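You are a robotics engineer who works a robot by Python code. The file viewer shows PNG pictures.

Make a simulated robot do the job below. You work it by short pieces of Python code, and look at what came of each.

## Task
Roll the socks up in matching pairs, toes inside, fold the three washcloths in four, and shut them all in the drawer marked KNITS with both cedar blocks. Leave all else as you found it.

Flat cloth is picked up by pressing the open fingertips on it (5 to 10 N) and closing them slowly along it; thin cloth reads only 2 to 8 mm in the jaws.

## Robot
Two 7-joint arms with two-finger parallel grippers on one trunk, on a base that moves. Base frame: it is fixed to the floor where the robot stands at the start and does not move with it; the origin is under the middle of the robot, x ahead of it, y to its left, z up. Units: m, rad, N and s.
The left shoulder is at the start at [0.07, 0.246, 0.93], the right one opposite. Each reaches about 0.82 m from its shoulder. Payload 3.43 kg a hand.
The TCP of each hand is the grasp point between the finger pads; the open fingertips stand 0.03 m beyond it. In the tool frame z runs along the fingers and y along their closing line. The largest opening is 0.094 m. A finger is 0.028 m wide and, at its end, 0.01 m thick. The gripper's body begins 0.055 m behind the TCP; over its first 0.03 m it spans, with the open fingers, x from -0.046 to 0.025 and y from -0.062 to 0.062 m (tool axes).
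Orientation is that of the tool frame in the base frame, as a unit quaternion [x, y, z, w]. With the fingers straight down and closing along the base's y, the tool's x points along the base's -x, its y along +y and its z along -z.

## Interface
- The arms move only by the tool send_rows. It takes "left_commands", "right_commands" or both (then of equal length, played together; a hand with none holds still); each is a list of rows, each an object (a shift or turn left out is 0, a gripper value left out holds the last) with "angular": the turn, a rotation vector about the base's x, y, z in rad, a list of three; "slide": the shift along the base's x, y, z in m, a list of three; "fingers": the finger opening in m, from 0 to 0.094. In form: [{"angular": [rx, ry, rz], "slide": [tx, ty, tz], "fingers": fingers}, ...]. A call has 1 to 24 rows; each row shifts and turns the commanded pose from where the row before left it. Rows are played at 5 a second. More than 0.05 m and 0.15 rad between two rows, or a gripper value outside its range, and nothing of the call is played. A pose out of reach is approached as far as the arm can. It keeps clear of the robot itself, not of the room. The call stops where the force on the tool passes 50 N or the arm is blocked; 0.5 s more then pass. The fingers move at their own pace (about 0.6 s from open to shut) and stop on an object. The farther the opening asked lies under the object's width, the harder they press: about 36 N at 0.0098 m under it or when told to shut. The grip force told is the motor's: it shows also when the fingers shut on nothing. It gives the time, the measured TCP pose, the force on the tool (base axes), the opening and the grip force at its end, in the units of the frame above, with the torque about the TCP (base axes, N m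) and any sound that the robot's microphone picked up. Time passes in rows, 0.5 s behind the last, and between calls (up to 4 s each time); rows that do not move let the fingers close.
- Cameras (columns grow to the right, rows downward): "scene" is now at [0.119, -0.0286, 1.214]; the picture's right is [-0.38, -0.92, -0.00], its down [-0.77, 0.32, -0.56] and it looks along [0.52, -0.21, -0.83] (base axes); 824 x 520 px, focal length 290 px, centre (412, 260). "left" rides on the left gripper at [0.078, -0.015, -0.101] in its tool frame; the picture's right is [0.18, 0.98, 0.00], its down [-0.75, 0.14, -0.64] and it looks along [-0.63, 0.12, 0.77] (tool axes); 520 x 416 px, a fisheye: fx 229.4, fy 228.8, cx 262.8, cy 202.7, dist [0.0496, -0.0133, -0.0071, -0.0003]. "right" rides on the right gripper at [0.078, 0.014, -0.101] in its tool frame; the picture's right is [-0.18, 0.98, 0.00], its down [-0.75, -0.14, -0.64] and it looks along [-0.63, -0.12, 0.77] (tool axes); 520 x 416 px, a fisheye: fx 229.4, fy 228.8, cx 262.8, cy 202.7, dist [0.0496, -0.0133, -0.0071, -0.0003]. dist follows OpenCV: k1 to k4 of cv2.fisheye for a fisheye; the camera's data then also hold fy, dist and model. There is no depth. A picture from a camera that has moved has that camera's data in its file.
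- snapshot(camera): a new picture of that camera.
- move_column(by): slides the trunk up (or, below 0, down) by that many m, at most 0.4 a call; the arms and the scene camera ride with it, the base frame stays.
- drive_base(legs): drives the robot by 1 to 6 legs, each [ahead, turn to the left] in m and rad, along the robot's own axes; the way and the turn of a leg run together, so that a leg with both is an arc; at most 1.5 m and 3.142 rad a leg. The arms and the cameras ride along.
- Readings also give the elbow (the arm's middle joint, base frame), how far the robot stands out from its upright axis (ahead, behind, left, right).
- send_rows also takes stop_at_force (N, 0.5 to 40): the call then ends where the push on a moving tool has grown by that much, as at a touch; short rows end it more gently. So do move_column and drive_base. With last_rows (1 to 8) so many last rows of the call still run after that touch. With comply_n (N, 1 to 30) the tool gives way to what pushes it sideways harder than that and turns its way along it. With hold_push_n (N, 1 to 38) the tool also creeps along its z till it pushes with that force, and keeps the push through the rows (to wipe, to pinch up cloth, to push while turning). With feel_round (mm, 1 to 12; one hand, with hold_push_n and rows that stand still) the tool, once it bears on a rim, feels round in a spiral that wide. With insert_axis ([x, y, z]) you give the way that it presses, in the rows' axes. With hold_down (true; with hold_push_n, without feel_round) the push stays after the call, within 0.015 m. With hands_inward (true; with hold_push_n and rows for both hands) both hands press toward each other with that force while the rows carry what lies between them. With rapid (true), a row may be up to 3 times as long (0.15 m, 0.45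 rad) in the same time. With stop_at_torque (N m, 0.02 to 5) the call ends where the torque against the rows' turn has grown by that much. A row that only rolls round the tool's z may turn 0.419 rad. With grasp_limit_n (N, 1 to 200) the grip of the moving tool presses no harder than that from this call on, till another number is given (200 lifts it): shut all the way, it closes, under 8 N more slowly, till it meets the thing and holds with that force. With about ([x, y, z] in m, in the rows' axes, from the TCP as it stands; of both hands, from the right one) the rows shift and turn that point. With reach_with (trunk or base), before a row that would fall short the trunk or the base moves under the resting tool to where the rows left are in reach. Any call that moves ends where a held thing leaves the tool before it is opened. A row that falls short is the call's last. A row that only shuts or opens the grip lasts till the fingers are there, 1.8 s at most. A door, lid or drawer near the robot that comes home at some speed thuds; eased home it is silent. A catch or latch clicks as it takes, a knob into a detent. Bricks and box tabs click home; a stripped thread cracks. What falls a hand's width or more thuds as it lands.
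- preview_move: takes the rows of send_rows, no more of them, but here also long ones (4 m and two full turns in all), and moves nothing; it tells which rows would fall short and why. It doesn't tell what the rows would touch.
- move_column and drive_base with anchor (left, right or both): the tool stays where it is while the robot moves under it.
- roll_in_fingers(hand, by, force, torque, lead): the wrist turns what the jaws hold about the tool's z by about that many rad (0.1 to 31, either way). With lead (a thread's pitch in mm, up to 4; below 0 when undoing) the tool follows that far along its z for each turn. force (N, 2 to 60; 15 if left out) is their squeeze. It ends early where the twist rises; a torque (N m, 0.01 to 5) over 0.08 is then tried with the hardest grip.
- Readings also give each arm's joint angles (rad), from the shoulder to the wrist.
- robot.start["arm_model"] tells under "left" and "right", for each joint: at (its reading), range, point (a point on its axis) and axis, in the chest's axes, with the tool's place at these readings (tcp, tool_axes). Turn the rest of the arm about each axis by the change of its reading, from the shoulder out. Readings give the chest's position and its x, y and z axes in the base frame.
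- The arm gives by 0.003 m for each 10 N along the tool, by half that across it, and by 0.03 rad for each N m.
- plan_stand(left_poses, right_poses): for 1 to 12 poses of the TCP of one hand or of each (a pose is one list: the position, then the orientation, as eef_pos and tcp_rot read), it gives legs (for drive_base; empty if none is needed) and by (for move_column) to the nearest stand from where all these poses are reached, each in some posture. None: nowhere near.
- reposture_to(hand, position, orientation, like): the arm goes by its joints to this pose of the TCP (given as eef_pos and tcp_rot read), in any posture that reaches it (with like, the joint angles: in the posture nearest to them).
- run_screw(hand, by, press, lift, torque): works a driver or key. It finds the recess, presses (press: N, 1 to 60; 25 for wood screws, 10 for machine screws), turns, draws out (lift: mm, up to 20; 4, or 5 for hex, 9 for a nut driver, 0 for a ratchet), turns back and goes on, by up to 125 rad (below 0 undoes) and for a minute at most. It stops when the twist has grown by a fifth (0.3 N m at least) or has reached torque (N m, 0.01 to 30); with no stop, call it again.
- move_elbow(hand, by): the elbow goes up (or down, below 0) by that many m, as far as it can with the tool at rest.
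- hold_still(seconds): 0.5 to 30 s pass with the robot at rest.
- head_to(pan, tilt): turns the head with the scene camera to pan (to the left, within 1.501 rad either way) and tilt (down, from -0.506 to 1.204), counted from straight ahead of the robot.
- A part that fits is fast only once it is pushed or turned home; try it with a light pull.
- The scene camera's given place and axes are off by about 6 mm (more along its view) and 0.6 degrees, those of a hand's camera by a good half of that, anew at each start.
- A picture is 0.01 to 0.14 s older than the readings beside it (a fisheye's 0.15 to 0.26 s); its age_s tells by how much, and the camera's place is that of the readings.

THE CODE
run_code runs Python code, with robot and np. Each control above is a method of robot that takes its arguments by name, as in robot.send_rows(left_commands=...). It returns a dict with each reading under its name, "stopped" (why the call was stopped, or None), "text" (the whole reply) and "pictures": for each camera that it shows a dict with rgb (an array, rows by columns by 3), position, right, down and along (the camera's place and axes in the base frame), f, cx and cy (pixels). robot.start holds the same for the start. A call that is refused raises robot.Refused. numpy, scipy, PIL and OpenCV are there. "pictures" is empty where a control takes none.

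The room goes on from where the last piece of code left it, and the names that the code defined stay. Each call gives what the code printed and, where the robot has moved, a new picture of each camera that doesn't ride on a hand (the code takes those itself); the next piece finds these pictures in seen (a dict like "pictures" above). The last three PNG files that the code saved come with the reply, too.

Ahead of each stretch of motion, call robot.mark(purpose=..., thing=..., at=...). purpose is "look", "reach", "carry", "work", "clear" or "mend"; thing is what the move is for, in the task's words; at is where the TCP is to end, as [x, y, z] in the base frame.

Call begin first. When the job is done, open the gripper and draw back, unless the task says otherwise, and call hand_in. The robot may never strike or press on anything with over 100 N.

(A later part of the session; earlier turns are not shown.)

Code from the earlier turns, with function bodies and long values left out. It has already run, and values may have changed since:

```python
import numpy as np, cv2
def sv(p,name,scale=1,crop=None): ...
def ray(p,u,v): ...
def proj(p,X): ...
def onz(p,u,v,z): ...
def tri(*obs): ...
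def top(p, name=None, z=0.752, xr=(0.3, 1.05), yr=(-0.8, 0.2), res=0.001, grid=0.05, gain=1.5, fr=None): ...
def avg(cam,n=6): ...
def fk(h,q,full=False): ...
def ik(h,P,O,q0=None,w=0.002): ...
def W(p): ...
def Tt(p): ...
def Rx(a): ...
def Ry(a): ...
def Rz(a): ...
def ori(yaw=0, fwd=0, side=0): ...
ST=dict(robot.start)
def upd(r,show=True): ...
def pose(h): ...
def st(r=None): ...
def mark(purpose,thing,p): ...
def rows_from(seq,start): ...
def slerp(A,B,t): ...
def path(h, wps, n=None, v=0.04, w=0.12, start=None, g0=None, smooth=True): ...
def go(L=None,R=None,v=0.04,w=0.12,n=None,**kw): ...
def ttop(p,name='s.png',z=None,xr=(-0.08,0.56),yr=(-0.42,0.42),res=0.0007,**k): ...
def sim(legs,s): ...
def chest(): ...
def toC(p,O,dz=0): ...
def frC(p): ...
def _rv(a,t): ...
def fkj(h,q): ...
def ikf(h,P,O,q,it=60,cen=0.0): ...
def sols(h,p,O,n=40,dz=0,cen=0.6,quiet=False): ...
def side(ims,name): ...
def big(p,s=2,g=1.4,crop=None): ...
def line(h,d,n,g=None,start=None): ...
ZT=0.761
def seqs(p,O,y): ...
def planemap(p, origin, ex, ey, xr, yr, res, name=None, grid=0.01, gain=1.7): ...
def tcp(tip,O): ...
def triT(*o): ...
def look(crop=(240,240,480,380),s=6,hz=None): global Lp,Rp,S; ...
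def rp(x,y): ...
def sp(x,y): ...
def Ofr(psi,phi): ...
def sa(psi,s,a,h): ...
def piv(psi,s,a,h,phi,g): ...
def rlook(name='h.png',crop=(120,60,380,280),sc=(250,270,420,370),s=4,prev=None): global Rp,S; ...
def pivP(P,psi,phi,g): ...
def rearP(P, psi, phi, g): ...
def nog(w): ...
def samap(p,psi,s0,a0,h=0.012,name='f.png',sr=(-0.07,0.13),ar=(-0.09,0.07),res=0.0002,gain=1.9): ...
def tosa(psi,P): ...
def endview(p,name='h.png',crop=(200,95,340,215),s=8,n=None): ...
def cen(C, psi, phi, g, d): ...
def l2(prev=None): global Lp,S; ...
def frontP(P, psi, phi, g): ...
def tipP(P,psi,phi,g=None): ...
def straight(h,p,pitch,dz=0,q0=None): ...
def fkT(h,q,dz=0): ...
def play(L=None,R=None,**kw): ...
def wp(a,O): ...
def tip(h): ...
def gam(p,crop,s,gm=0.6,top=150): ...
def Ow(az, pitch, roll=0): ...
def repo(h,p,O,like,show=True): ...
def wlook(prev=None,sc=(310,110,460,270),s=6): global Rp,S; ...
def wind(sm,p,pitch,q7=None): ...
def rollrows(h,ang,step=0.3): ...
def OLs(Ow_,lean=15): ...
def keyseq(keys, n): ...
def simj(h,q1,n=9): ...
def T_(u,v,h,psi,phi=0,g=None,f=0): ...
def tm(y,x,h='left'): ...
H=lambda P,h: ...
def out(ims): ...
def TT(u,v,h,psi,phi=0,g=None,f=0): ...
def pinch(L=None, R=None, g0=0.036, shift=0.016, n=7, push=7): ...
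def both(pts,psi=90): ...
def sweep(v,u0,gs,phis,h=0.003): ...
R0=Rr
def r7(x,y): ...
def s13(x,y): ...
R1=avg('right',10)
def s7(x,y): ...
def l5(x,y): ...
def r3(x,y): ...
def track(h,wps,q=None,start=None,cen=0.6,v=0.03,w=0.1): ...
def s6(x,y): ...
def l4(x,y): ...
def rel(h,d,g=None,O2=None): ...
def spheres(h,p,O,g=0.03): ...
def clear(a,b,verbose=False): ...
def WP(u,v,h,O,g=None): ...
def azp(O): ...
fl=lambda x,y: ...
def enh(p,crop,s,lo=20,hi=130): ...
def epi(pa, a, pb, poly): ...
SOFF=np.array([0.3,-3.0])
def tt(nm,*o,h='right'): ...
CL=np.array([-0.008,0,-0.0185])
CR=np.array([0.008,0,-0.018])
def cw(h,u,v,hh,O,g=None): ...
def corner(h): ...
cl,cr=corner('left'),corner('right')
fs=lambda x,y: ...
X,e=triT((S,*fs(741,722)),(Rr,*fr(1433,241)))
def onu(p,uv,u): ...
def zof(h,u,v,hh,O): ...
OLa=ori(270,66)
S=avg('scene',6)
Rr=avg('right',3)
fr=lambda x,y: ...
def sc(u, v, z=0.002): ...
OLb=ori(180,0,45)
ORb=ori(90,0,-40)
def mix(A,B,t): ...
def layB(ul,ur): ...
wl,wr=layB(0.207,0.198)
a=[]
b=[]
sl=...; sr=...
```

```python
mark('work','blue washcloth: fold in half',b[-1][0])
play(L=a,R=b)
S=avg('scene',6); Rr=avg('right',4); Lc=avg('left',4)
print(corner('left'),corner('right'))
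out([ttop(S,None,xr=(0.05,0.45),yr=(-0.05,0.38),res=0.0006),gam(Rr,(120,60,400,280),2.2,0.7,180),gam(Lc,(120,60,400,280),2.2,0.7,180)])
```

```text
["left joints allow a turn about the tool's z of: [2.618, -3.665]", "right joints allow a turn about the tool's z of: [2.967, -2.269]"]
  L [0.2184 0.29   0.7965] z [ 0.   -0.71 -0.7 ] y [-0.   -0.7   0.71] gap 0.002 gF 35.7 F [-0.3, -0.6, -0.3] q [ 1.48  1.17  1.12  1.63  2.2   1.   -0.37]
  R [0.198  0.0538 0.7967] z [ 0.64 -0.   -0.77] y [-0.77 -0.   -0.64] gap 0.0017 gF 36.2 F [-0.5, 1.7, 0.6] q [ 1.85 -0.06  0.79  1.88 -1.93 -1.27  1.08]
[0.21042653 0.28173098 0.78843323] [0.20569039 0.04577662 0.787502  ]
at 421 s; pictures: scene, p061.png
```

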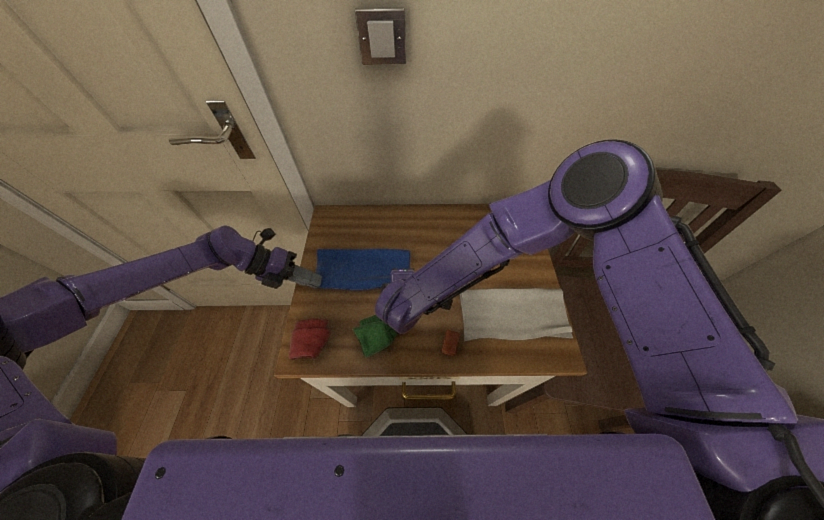

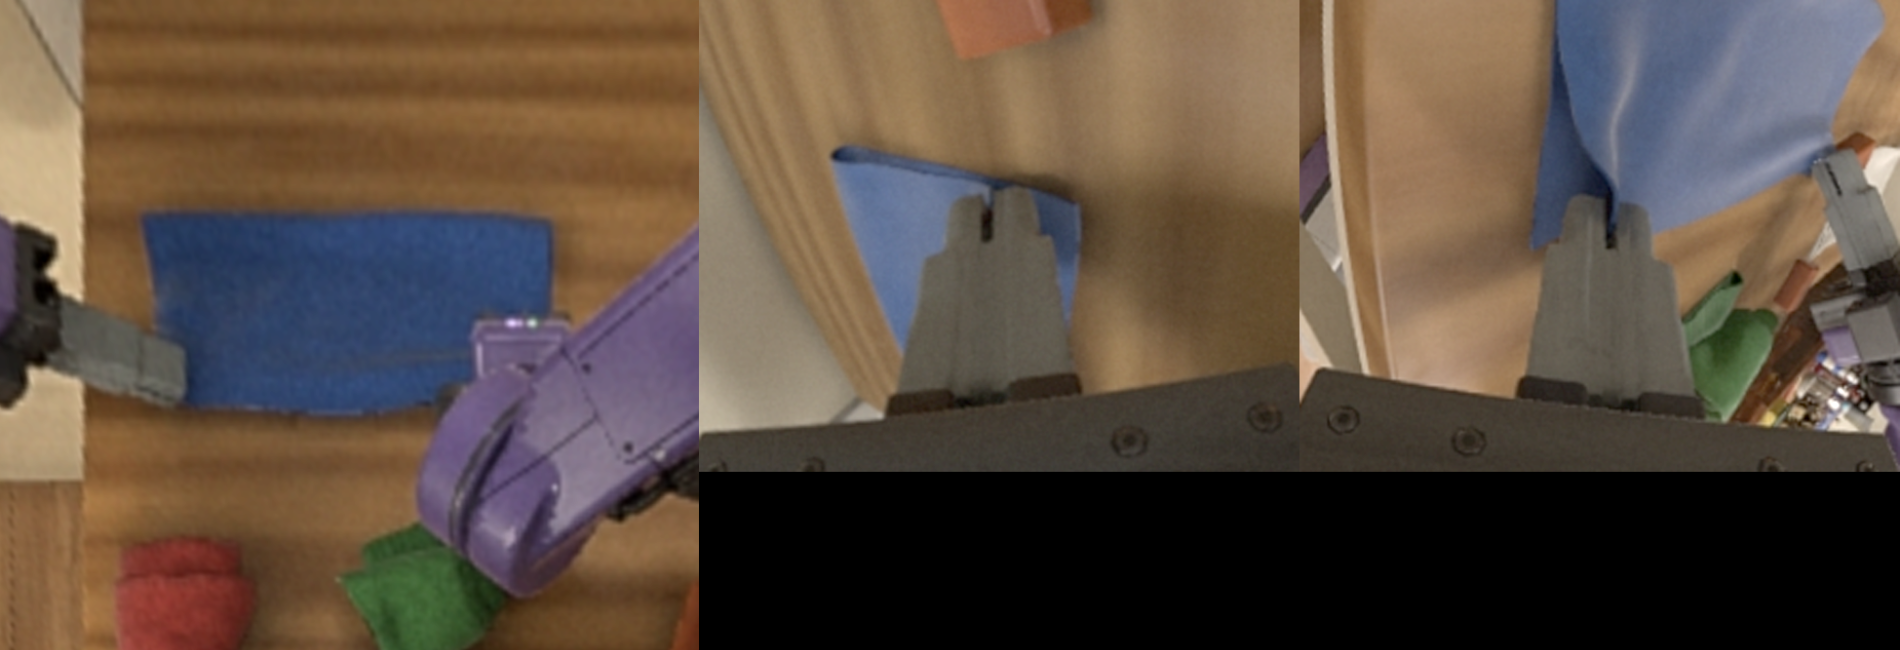

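```python
def release(h,low,g=0.016,back=0.034,up=0.004):
    # low: tool-y sign of the lower finger, which stays put
    p,O=pose(h); g0=ST[h+'_finger_gap']; p1=p-low*O[:,1]*(g-g0)/2
    return [(p1,O,g),(p1-O[:,2]*back*0.35,O,g),(p1-O[:,2]*back+[0,0,up],O,g)]
a=release('left',-1); b=release('right',1)
print(pose('left')[1][:,1],pose('right')[1][:,1])
wr=[TT(0.19,0.01,0.10,70,-25,0.03),TT(0.25,-0.15,0.13,30,-5,0.05,f=10),TT(0.295,-0.265,0.085,0,0,0.07,f=16)]
b2=path('right',wr,start=b[-1][:2],g0=0.016,v=0.04,w=0.13)
wl=[TT(0.21,0.31,0.09,175,42,0.03)]
a2=path('left',wl,start=a[-1][:2],g0=0.016,n=4); a2+=[a2[-1]]*(len(b2)-len(a2))
clear(a+a2,b+b2); print(len(b+b2)); play(L=a+a2,R=b+b2,preview=True)
```

```text
[-0.00182944 -0.699318    0.71480835] [-7.68121571e-01 -1.61382572e-05 -6.40304031e-01]
min gap 0.166  ik err 0.0000  low L 0.033 R 0.041  umax 0.333 [ 1.44  1.31  1.41  1.69  1.88  1.37 -0.35] [ 1.85  1.06  1.04  1.82 -1.38 -1.24  1.14]
18
every row is in reach
at 421 s; pictures: scene
```

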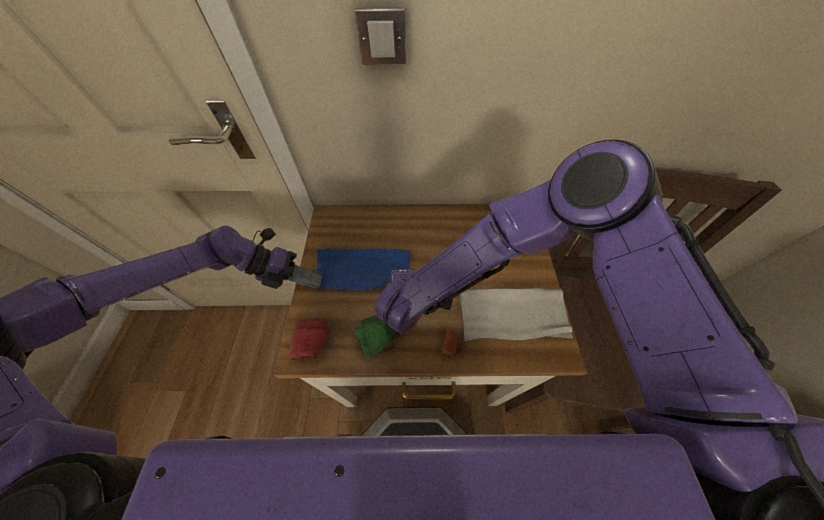

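```python
mark('clear','blue washcloth',b[-1][0])
play(L=[a[0]]+a,R=[b[0]]+b,show=False)
mark('reach','orange washcloth',b2[-1][0])
play(L=a2,R=b2)
S=avg('scene',8); Rr=avg('right',10); R3=Rr
out([ttop(S,None,xr=(0.0,0.52),yr=(-0.38,0.38),res=0.0008),gam(Rr,(150,60,370,270),4,0.8,200)])
```

```text
["left joints allow a turn about the tool's z of: [2.618, -3.84]", "right joints allow a turn about the tool's z of: [3.665, -4.014]"]
  L [0.2115 0.3303 0.8736] z [-0.07 -0.67 -0.74] y [-0.06 -0.74  0.67] gap 0.0304 gF 0.1 F [-1.0, 0.3, -0.8] q [ 1.7   1.29  1.1   1.69  1.99  1.32 -0.39]
  R [ 0.2865 -0.2655  0.8746] z [ 0.27 -0.   -0.96] y [ 0.  1. -0.] gap 0.0708 gF 0.0 F [-0.4, 0.7, 0.0] q [ 2.11  0.94  0.7   1.82 -1.29 -1.05  1.09]
at 427 s; pictures: scene, p062.png
```

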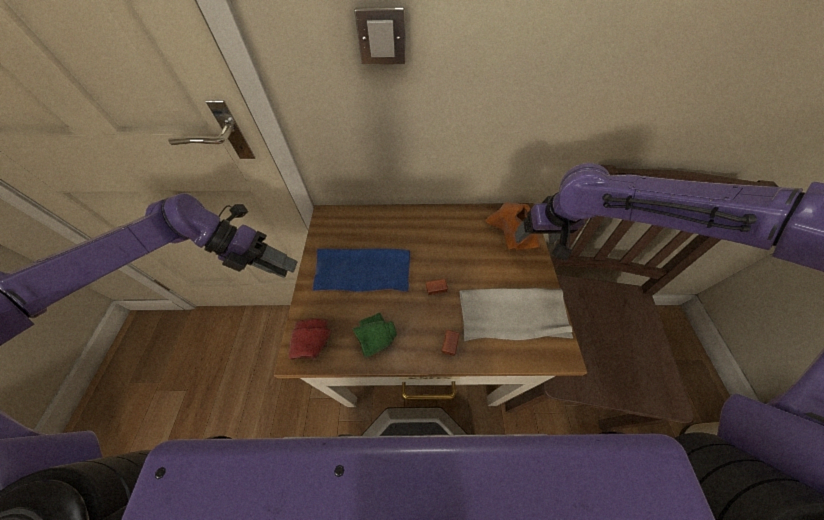

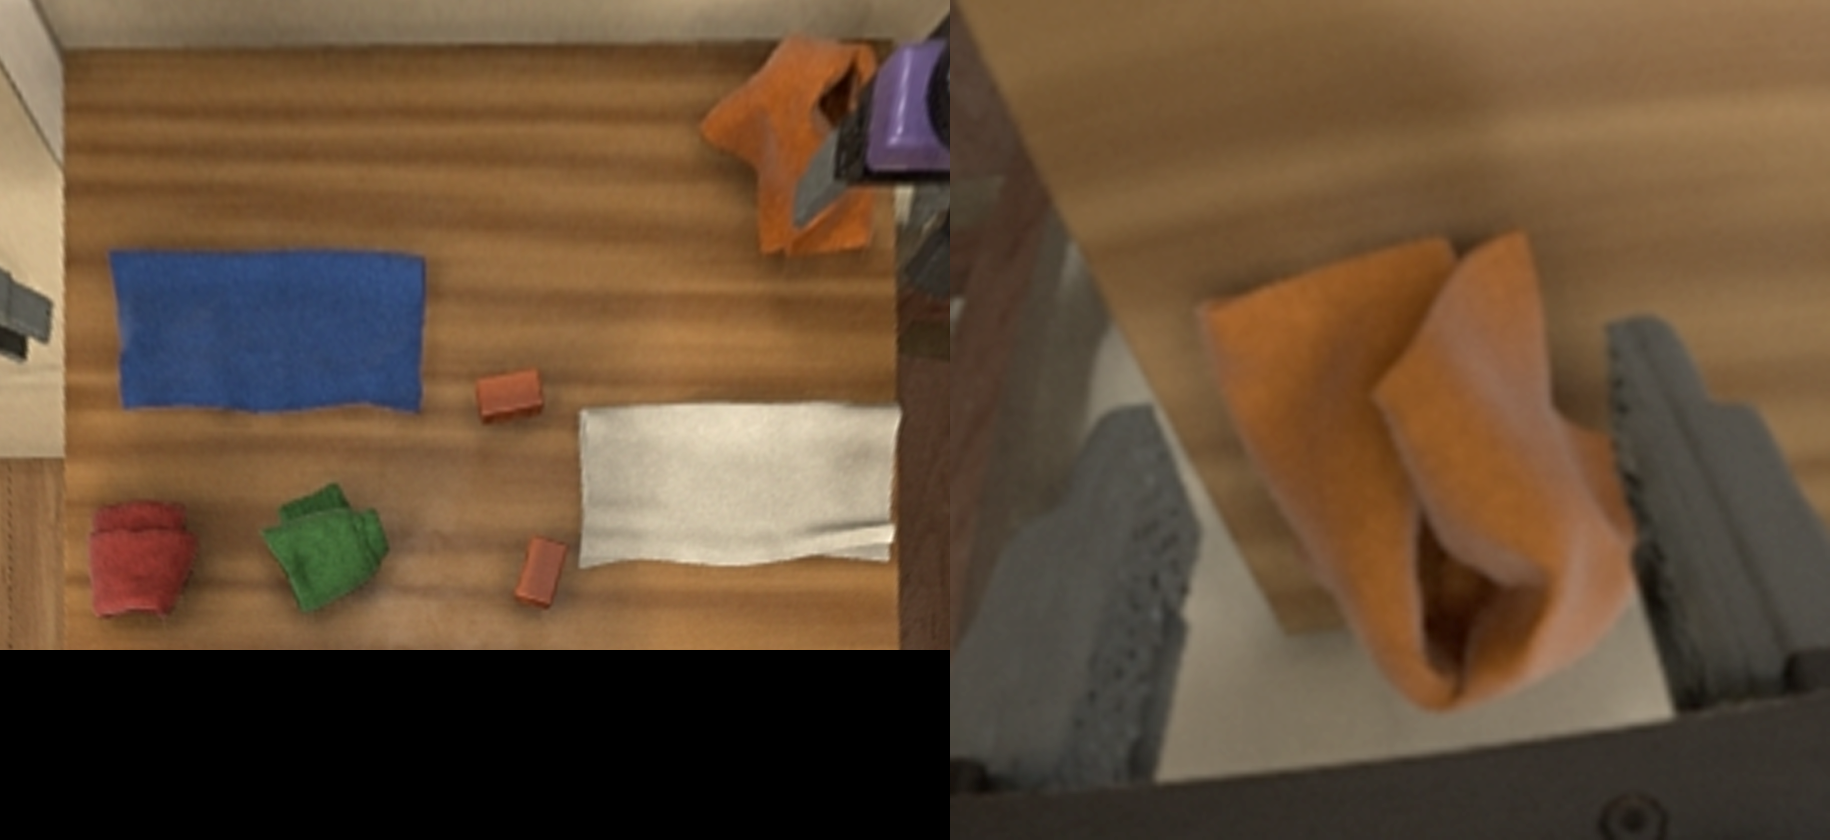

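```python
R3=avg('right',24)
out([enh(R3,(205,105,330,245),7,15,150),enh(R1,(105,140,205,265),8,15,170)])
c3=lambda x,y:(150+(x-950)/4-.5,60+y/4-.5); c1=lambda x,y:(110+x/5-.5,40+y/5-.5); c0=lambda x,y:(60+x/3.5*1.158-.5,20+y/3.5*1.158-.5)
for nm,a3,a1,a0 in [('raised',(1375,393),(45,860),(267,435)),('near left',(1524,232),(210,565),(381,326)),('near mid',(1446,238),(112,588),(332,334)),('near right',(1201,307),None,(199,391))]:
    o=[(R3,*c3(*a3)),(R0,*c0(*a0))]+([(R1,*c1(*a1))] if a1 else [])
    print(nm,triT(*o))
```

```text
raised (array([ 0.3271, -0.274 ,  0.8025]), [0.0006, 0.001, 0.0013])
near left (array([ 0.3207, -0.2348,  0.7618]), [0.0012, 0.0018, 0.0007])
near mid (array([ 0.3188, -0.2538,  0.7619]), [0.0012, 0.0016, 0.0004])
near right (array([ 0.3228, -0.3174,  0.767 ]), [0.0019, 0.0019])
at 427 s; pictures: p063.png
```

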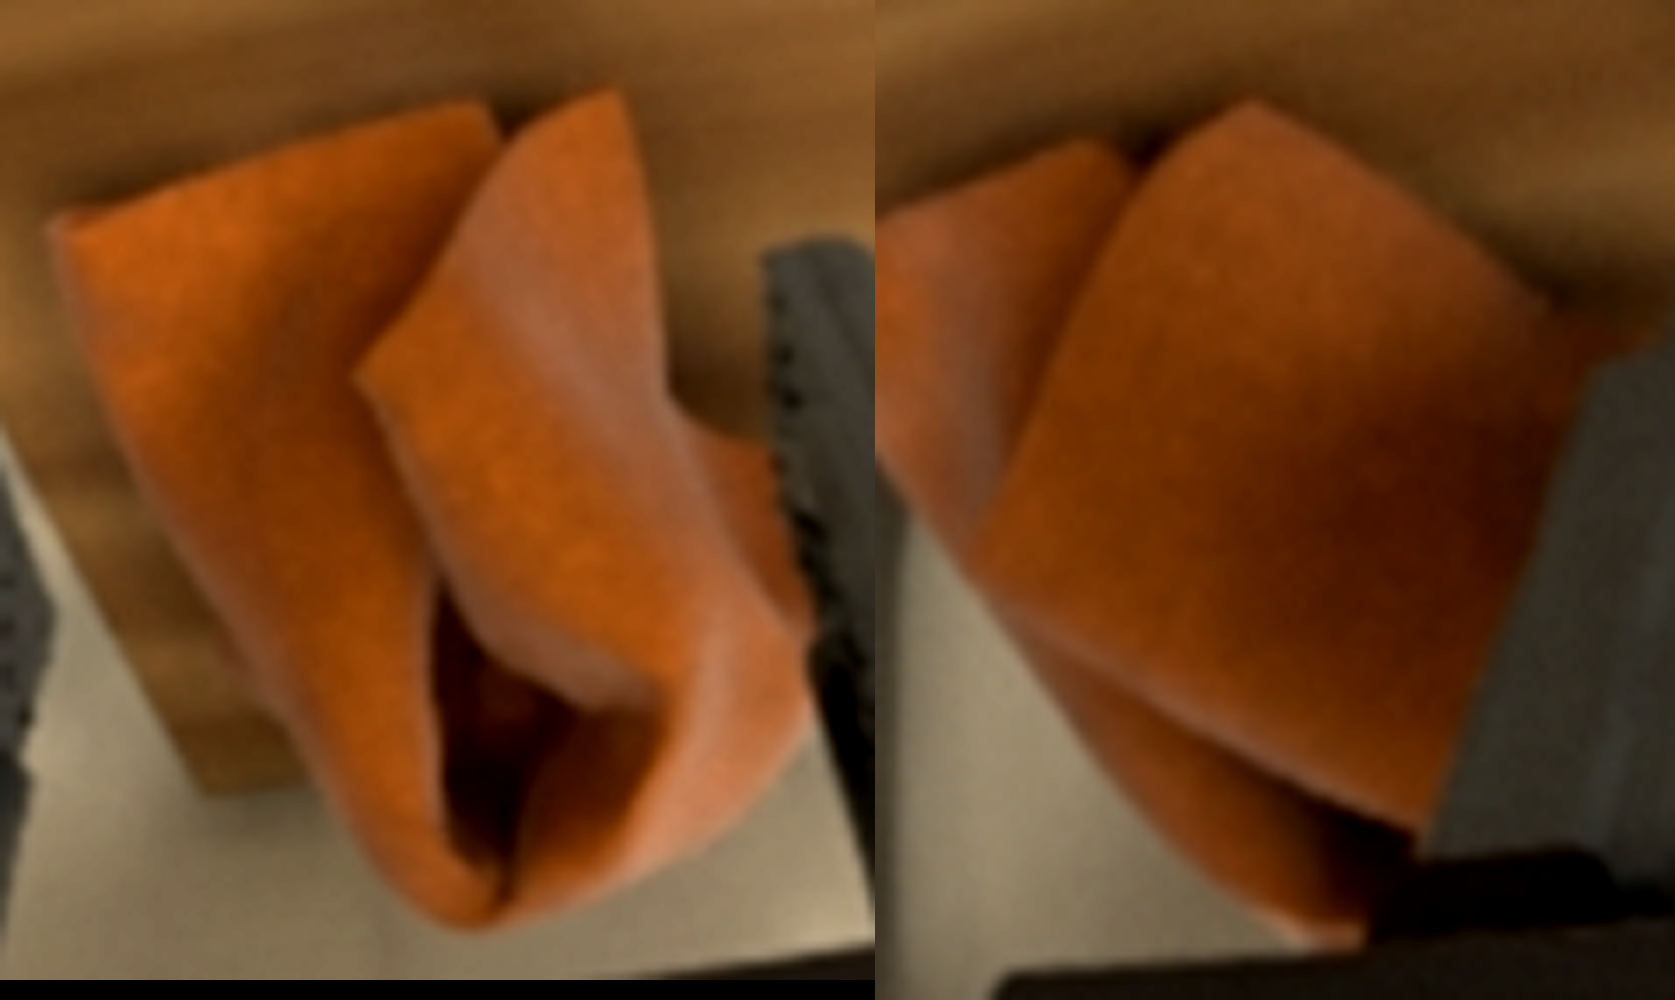

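```python
e3=lambda x,y:(205+x/7-.5,105+y/7-.5); e1=lambda x,y:(105+(x-875)/8-.5,140+y/8-.5)
poly1=[e1(*x) for x in [(1255,100),(1170,160),(1110,240),(1050,370),(1005,490),(975,575)]]
for a_ in [(620,90),(560,108),(510,145),(460,235),(410,310),(357,375)]: print('edge',a_,epi(R3,e3(*a_),R1,poly1))
poly1=[e1(*x) for x in [(975,575),(1010,620),(1150,700),(1300,780),(1420,835)]]
for a_ in [(400,470),(440,570),(490,655),(570,700)]: print('ridge',a_,epi(R3,e3(*a_),R1,poly1))
for a_ in [(620,90),(640,170),(657,280),(668,390),(700,430),(765,450)]: print('foot',Tt(onz(R3,*e3(*a_),ZT+0.002)).round(3))
for a_ in [(1255,100),(1400,190),(1548,300)]: print('foot1',Tt(onz(R1,*e1(*a_),ZT+0.002)).round(3))
```

```text
edge (620, 90) (array([ 0.3185, -0.2344,  0.7626]), 0.0, np.float64(0.10344827586206896))
edge (560, 108) (array([ 0.3178, -0.243 ,  0.7663]), 0.0004, np.float64(0.9655172413793103))
edge (510, 145) (array([ 0.327 , -0.2508,  0.7607]), 0.0004, np.float64(1.0))
edge (460, 235) (array([ 0.32  , -0.2592,  0.7871]), 0.0, np.float64(3.1379310344827585))
edge (410, 310) (array([ 0.323 , -0.2668,  0.7969]), 0.0, np.float64(4.103448275862069))
edge (357, 375) (array([ 0.3285, -0.2751,  0.8014]), 0.0, np.float64(4.862068965517241))
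ridge (400, 470) (array([ 0.3392, -0.2718,  0.8093]), 0.0001, np.float64(1.3793103448275863))
ridge (440, 570) (array([ 0.3556, -0.2694,  0.8138]), 0.0, np.float64(2.1379310344827585))
ridge (490, 655) (array([ 0.3699, -0.2648,  0.8189]), 0.0, np.float64(2.8275862068965516))
ridge (570, 700) (array([ 0.3753, -0.2546,  0.8249]), 0.0, np.float64(3.586206896551724))
foot [ 0.318 -0.234  0.763]
foot [ 0.333 -0.233  0.763]
foot [ 0.355 -0.232  0.763]
foot [ 0.38  -0.231  0.763]
foot [ 0.391 -0.226  0.763]
foot [ 0.398 -0.215  0.763]
foot1 [ 0.317 -0.232  0.763]
foot1 [ 0.342 -0.23   0.763]
foot1 [ 0.378 -0.23   0.763]
at 427 s; pictures: none, as the robot has not moved
```

```python
w=[TT(0.345,-0.266,0.078,8,0,0.04,f=14),TT(0.358,-0.265,0.036,12,0,0.034,f=12)]
mark('reach','orange washcloth',w[-1][0])
b=path('right',w,v=0.022); b+=[(b[-1][0],b[-1][1],0.0)]
play(R=b)
R4=avg('right',6); out([gam(R4,(150,60,370,270),4,0.8,200)])
wr=[TT(0.35,-0.245,0.17,10,0,None,f=16),TT(0.30,-0.06,0.37,0,0,None,f=20)]
wl=[WP(0.205,0.11,0.28,Ow(-50,5),0.045)]
b=path('right',wr,n=16,start=None); a=path('left',wl,n=16); print(len(a),len(b)); clear(a,b); play(L=a,R=b,preview=True)
```

```text
["right joints allow a turn about the tool's z of: [3.665, -3.665]"]
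  L [0.2115 0.3304 0.8736] z [-0.07 -0.67 -0.74] y [-0.06 -0.74  0.67] gap 0.0304 gF 0.0 F [-0.8, -0.1, -0.5] q [ 1.7   1.29  1.1   1.69  2.    1.32 -0.39]
  R [ 0.3517 -0.2656  0.8271] z [ 0.21  0.04 -0.98] y [-0.21  0.98 -0.  ] gap 0.0023 gF 36.3 F [0.1, 1.4, -0.2] q [ 1.82  0.75  0.84  1.4  -1.07 -1.02  0.61]
16 16
min gap 0.187  ik err 0.0000  low L 0.115 R 0.122  umax 0.388 [ 1.28  1.4   1.59  2.49 -0.43  0.27  1.65] [ 2.24  0.5   1.32  1.56 -0.73 -1.79  1.56]
every row is in reach
at 429 s; pictures: scene, p064.png
```

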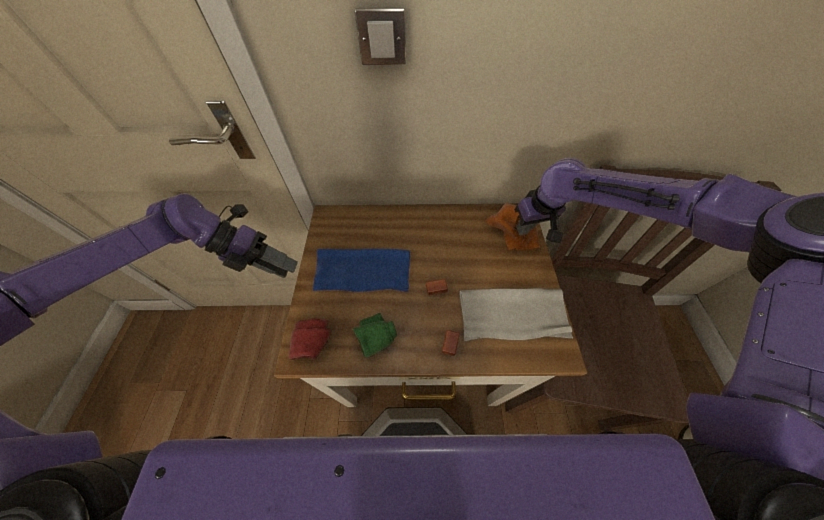

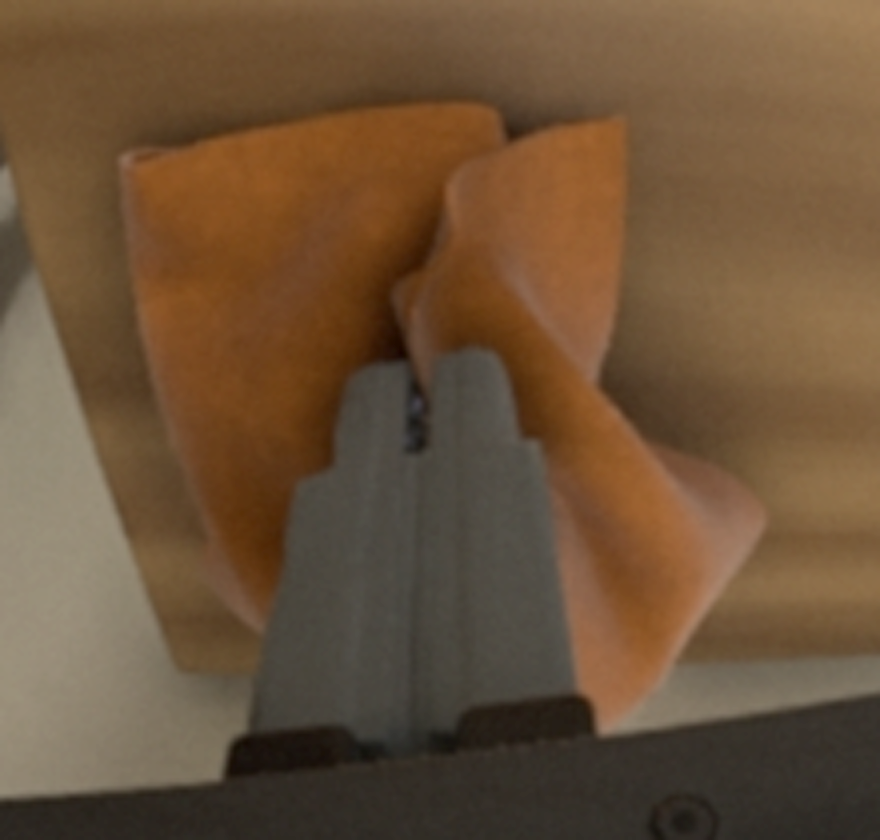

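```python
wr=[TT(0.35,-0.25,0.19,10,0,None,f=16),TT(0.32,-0.08,0.37,0,0,None,f=20)]
wl=[WP(0.225,0.075,0.28,Ow(-55,8),0.045)]
b=path('right',wr,n=17); a=path('left',wl,n=17); clear(a,b)
mark('work','orange washcloth: lift to hang',b[-1][0])
play(L=a,R=b)
```

```text
min gap 0.178  ik err 0.0000  low L 0.115 R 0.121  umax 0.389 [1.28 1.23 1.67 2.37 0.2  0.23 1.08] [ 2.22  0.52  1.3   1.5  -0.74 -1.78  1.49]
["left joints allow a turn about the tool's z of: [5.76, -2.967]", "right joints allow a turn about the tool's z of: [2.443, -5.061]"]
  L [0.2074 0.1    1.0452] z [ 0.57 -0.81 -0.14] y [-0.82 -0.58 -0.  ] gap 0.0455 gF 0.1 F [-0.8, 0.9, -0.2] q [1.19 1.24 1.76 2.38 0.26 0.24 0.99]
  R [ 0.3109 -0.08    1.1592] z [ 0.34  0.   -0.94] y [-0.  1.  0.] gap 0.0023 gF 36.0 F [-0.6, 0.7, -1.2] q [ 2.45  0.43  0.99  1.5  -0.59 -1.55  1.31]
at 434 s; pictures: scene
```

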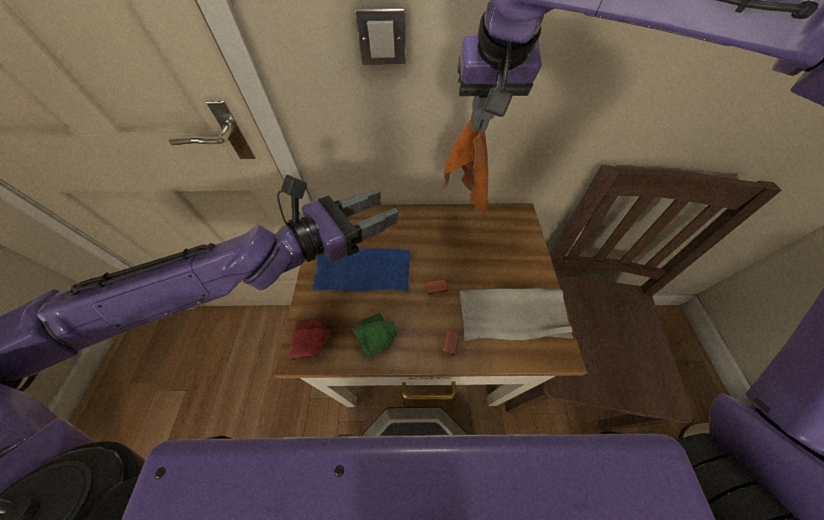

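```python
for _ in range(3): robot.snapshot(camera='scene')
S=avg('scene',6); Lc=avg('left',6); Rr=avg('right',6)
out([gam(S,(410,90,520,250),5.5,0.75,200),gam(Lc,(160,0,400,260),3.4,0.75,200)])
out([gam(Rr,(140,0,400,260),3.5,0.75,200)])
```

```text
at 436 s; pictures: p065.png, p066.png
```

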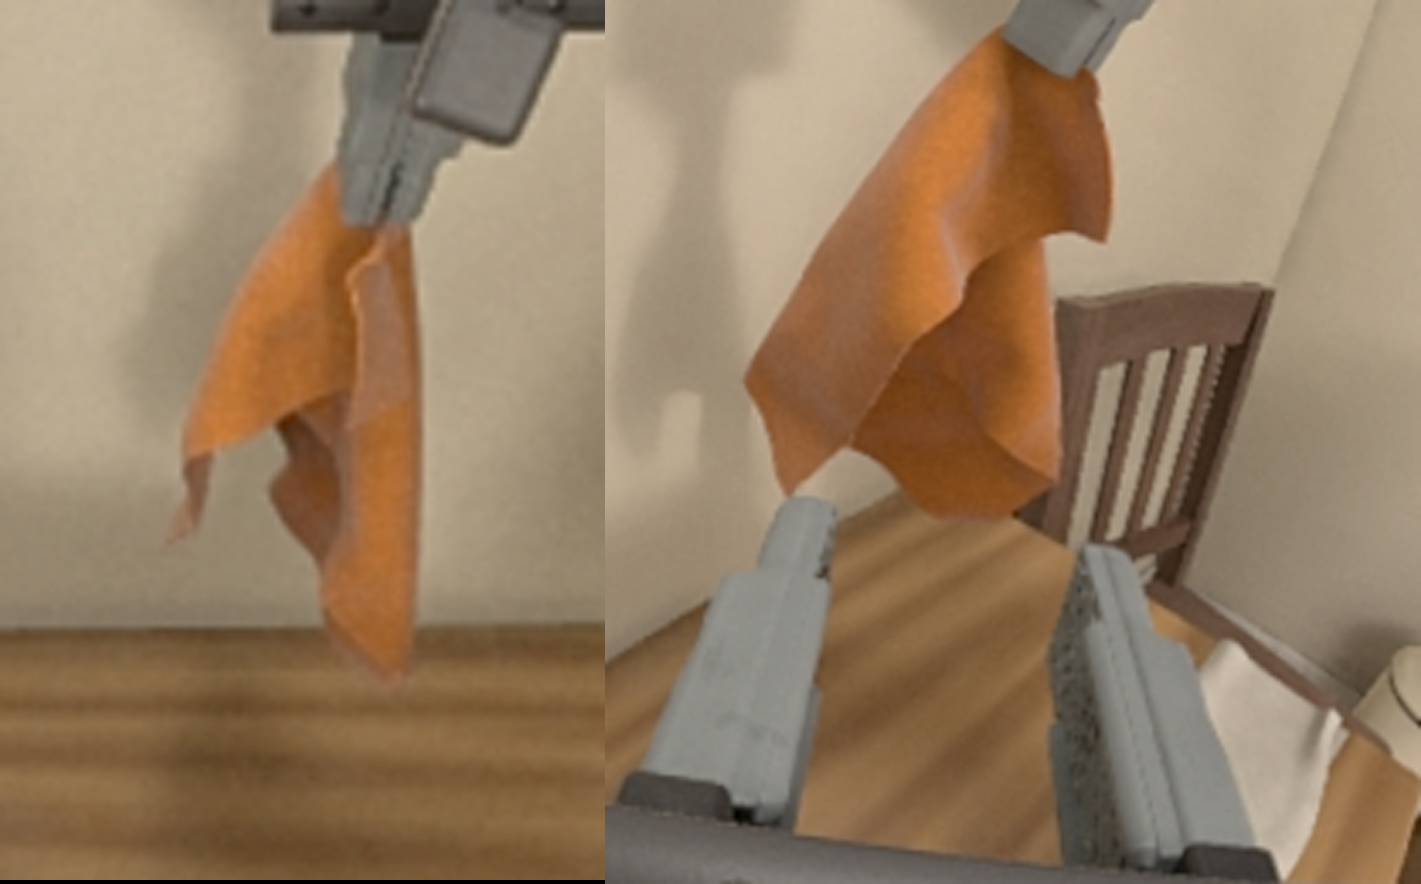

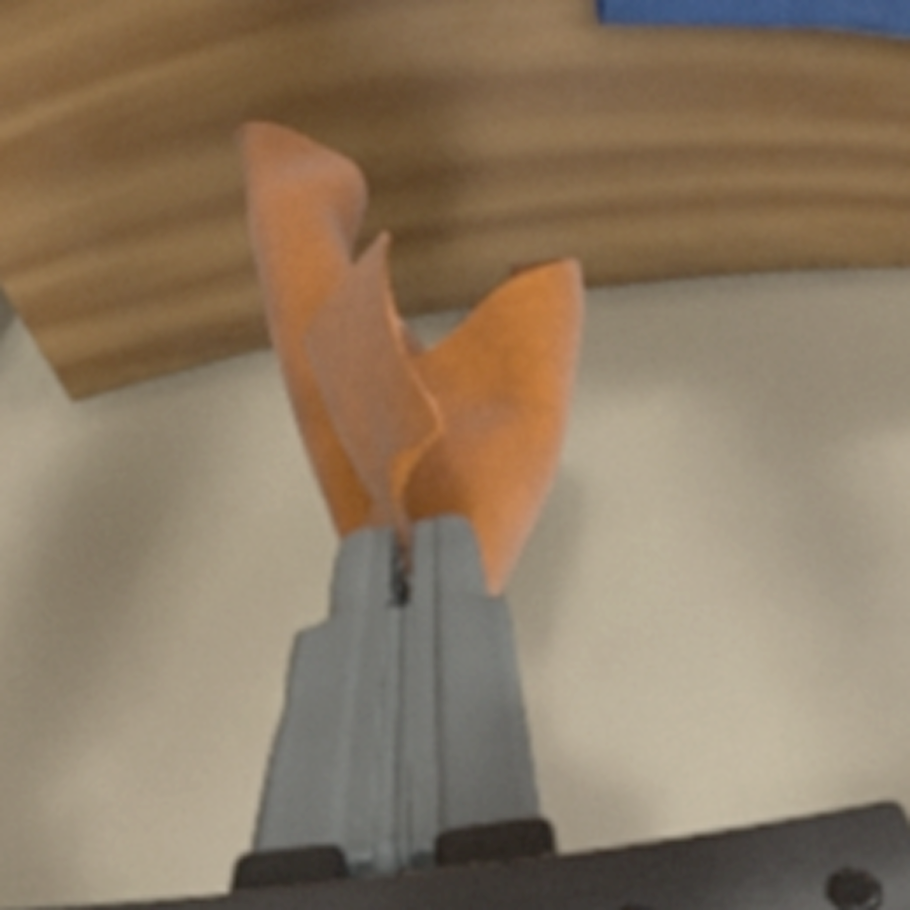

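```python
S=avg('scene',10); Lc=avg('left',8); Rr=avg('right',8)
out([enh(S,(432,110,502,220),8.5,20,190),enh(Lc,(190,0,320,165),5.6,20,190),enh(Rr,(190,20,320,170),4.6,20,190)])
```

```text
at 436 s; pictures: p067.png
```

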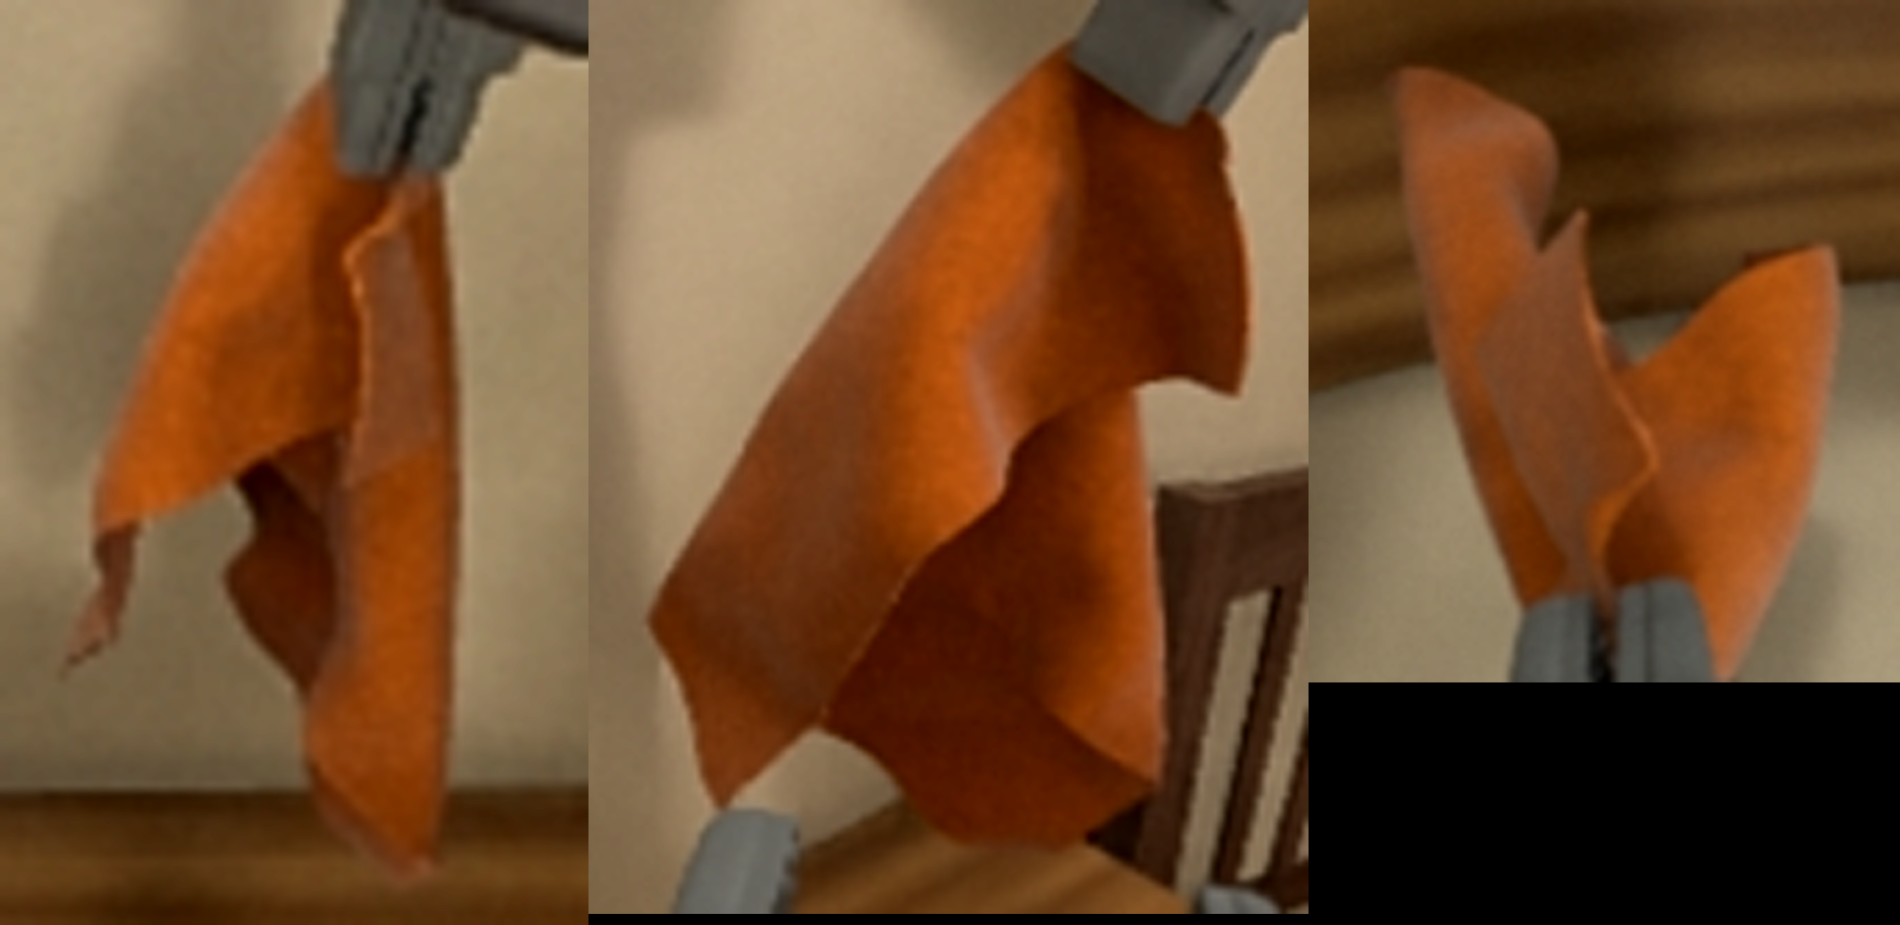

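```python
k=1900/(595+728+598)
fs=lambda x,y:(432+x/k/8.5-.5+SOFF[0],110+y/k/8.5-.5+SOFF[1]); fl=lambda x,y:(190+(x/k-595)/5.6-.5,y/k/5.6-.5); fr=lambda x,y:(190+(x/k-1323)/4.6-.5,20+y/k/4.6-.5)
G=tip('right')
C0=tt('C0',(S,*fs(350,488)),(Lc,*fl(1238,396)),(Rr,*fr(1582,208)))
tt('C0 LR',(Lc,*fl(1238,396)),(Rr,*fr(1582,208)))
C1=tt('C1',(S,*fs(58,675)),(Lc,*fl(722,808)))
a1=tt('C0 up',(Lc,*fl(1250,280)),(Rr,*fr(1625,400)))
a2=tt('C0 side',(Lc,*fl(1170,376)),(Rr,*fr(1478,345)))
tt('C1 flute',(S,*fs(95,535)),(Lc,*fl(650,620)))
ps=[fs(*x) for x in [(58,675),(115,640),(130,580),(138,520),(190,500),(240,468),(340,425)]]
for a_ in [(770,760),(820,715),(870,630),(925,555),(1003,490)]: X,e,i=epi(Lc,fl(*a_),S,ps); print('e near',a_,(X-C1).round(3),e,round(i,1))
ps=[fs(*x) for x in [(58,675),(80,625),(100,590),(95,535)]]
for a_ in [(703,765),(692,705),(670,660)]: X,e,i=epi(Lc,fl(*a_),S,ps); print('e far',a_,(X-C1).round(3),e,round(i,1))
ps=[fr(*x) for x in [(1582,208),(1587,290),(1610,370),(1655,455),(1605,510),(1590,545)]]
for a_ in [(1245,350),(1250,290),(1240,210),(1225,150)]: X,e,i=epi(Lc,fl(*a_),Rr,ps); print('C0 up',a_,(X-C0).round(3),e,round(i,1))
ps=[fr(*x) for x in [(1582,208),(1540,255),(1478,345)]]
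for a_ in [(1205,385),(1170,376),(1138,385)]: X,e,i=epi(Lc,fl(*a_),Rr,ps); print('C0 side',a_,(X-C0).round(3),e,round(i,1))
```

```text
C0 [ 0.2794 -0.0752  1.0728] [0.0018, 0.0007, 0.0024] dist 0.072 tool [0.059 0.005 0.041]
C0 LR [ 0.2793 -0.0765  1.0718] [0.0014, 0.0014] dist 0.073 tool [0.059 0.003 0.041]
C1 [ 0.3738 -0.0288  0.9334] [0.0007, 0.0007] dist 0.211 tool [0.018 0.051 0.204]
C0 up [ 0.2902 -0.0764  1.0999] [0.0053, 0.0053] dist 0.044 tool [0.04  0.003 0.019]
C0 side [ 0.3068 -0.1006  1.0639] [0.0028, 0.0028] dist 0.072 tool [ 0.036 -0.021  0.058]
C1 flute [ 0.406  -0.0367  0.967 ] [0.0089, 0.0089] dist 0.190 tool [-0.024  0.043  0.183]
e near (770, 760) [-0.011 -0.006  0.018] 0.0 0.5
e near (820, 715) [-0.022 -0.011  0.035] 0.0001 1.1
e near (870, 630) [-0.035 -0.011  0.065] 0.0001 2.0
e near (925, 555) [-0.049 -0.009  0.09 ] 0.0 2.8
e near (1003, 490) [-0.061 -0.015  0.109] 0.0 3.7
e far (703, 765) [ 0.013 -0.006  0.004] 0.0001 0.9
e far (692, 705) [ 0.025 -0.011  0.017] 0.0001 2.4
e far (670, 660) [ 0.031 -0.01   0.027] 0.0027 3.0
C0 up (1245, 350) [ 0.003 -0.002  0.009] 0.0 0.7
C0 up (1250, 290) [ 0.006 -0.002  0.022] 0.0 1.4
C0 up (1240, 210) [0.011 0.002 0.038] 0.0 2.5
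C0 up (1225, 150) [ 0.022 -0.006  0.049] 0.0 4.6
C0 side (1205, 385) [ 0.019 -0.022 -0.006] 0.0 1.8
C0 side (1170, 376) [ 0.027 -0.025 -0.009] 0.0028 2.0
C0 side (1138, 385) [ 0.033 -0.026 -0.015] 0.0049 2.0
at 436 s; pictures: none, as the robot has not moved
```

```python
C0=np.array([0.2794,-0.0757,1.0722])
O2=Ow(-52,11,0); tgt=C0+O2@[0.008,0.0,0.018]
wl=[(tcp(tgt-0.04*O2[:,2],O2),O2,0.034),(tcp(tgt,O2),O2,0.03)]
a=path('left',wl,v=0.028); clear(a,line('right',[0,0,0],len(a)))
mark('reach','orange washcloth corner',a[-1][0])
play(L=a)
S=avg('scene',6); Lc=avg('left',6); Rr=avg('right',6)
out([enh(S,(432,110,502,220),8,20,190),enh(Lc,(190,80,330,240),5,20,190),enh(Rr,(190,20,320,170),4.6,20,190)])
```

```text
min gap 0.036  ik err 0.0000  low L 0.252 R 0.439  umax 0.332 [1.65 0.54 1.46 1.96 0.13 0.6  1.25] [ 2.22  0.52  1.31  1.5  -0.75 -1.79  1.49]
["left joints allow a turn about the tool's z of: [4.712, -3.316]"]
  L [ 0.2732 -0.0677  1.0822] z [ 0.6  -0.77 -0.19] y [-0.79 -0.61 -0.  ] gap 0.0313 gF 0.1 F [-0.7, 0.7, -0.5] q [1.42 0.54 1.7  1.96 0.24 0.66 0.91]
  R [ 0.3101 -0.08    1.1592] z [ 0.34  0.   -0.94] y [0. 1. 0.] gap 0.0023 gF 35.9 F [-0.7, 0.6, -0.6] q [ 2.45  0.43  0.99  1.5  -0.59 -1.55  1.31]
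at 438 s; pictures: scene, p068.png
```

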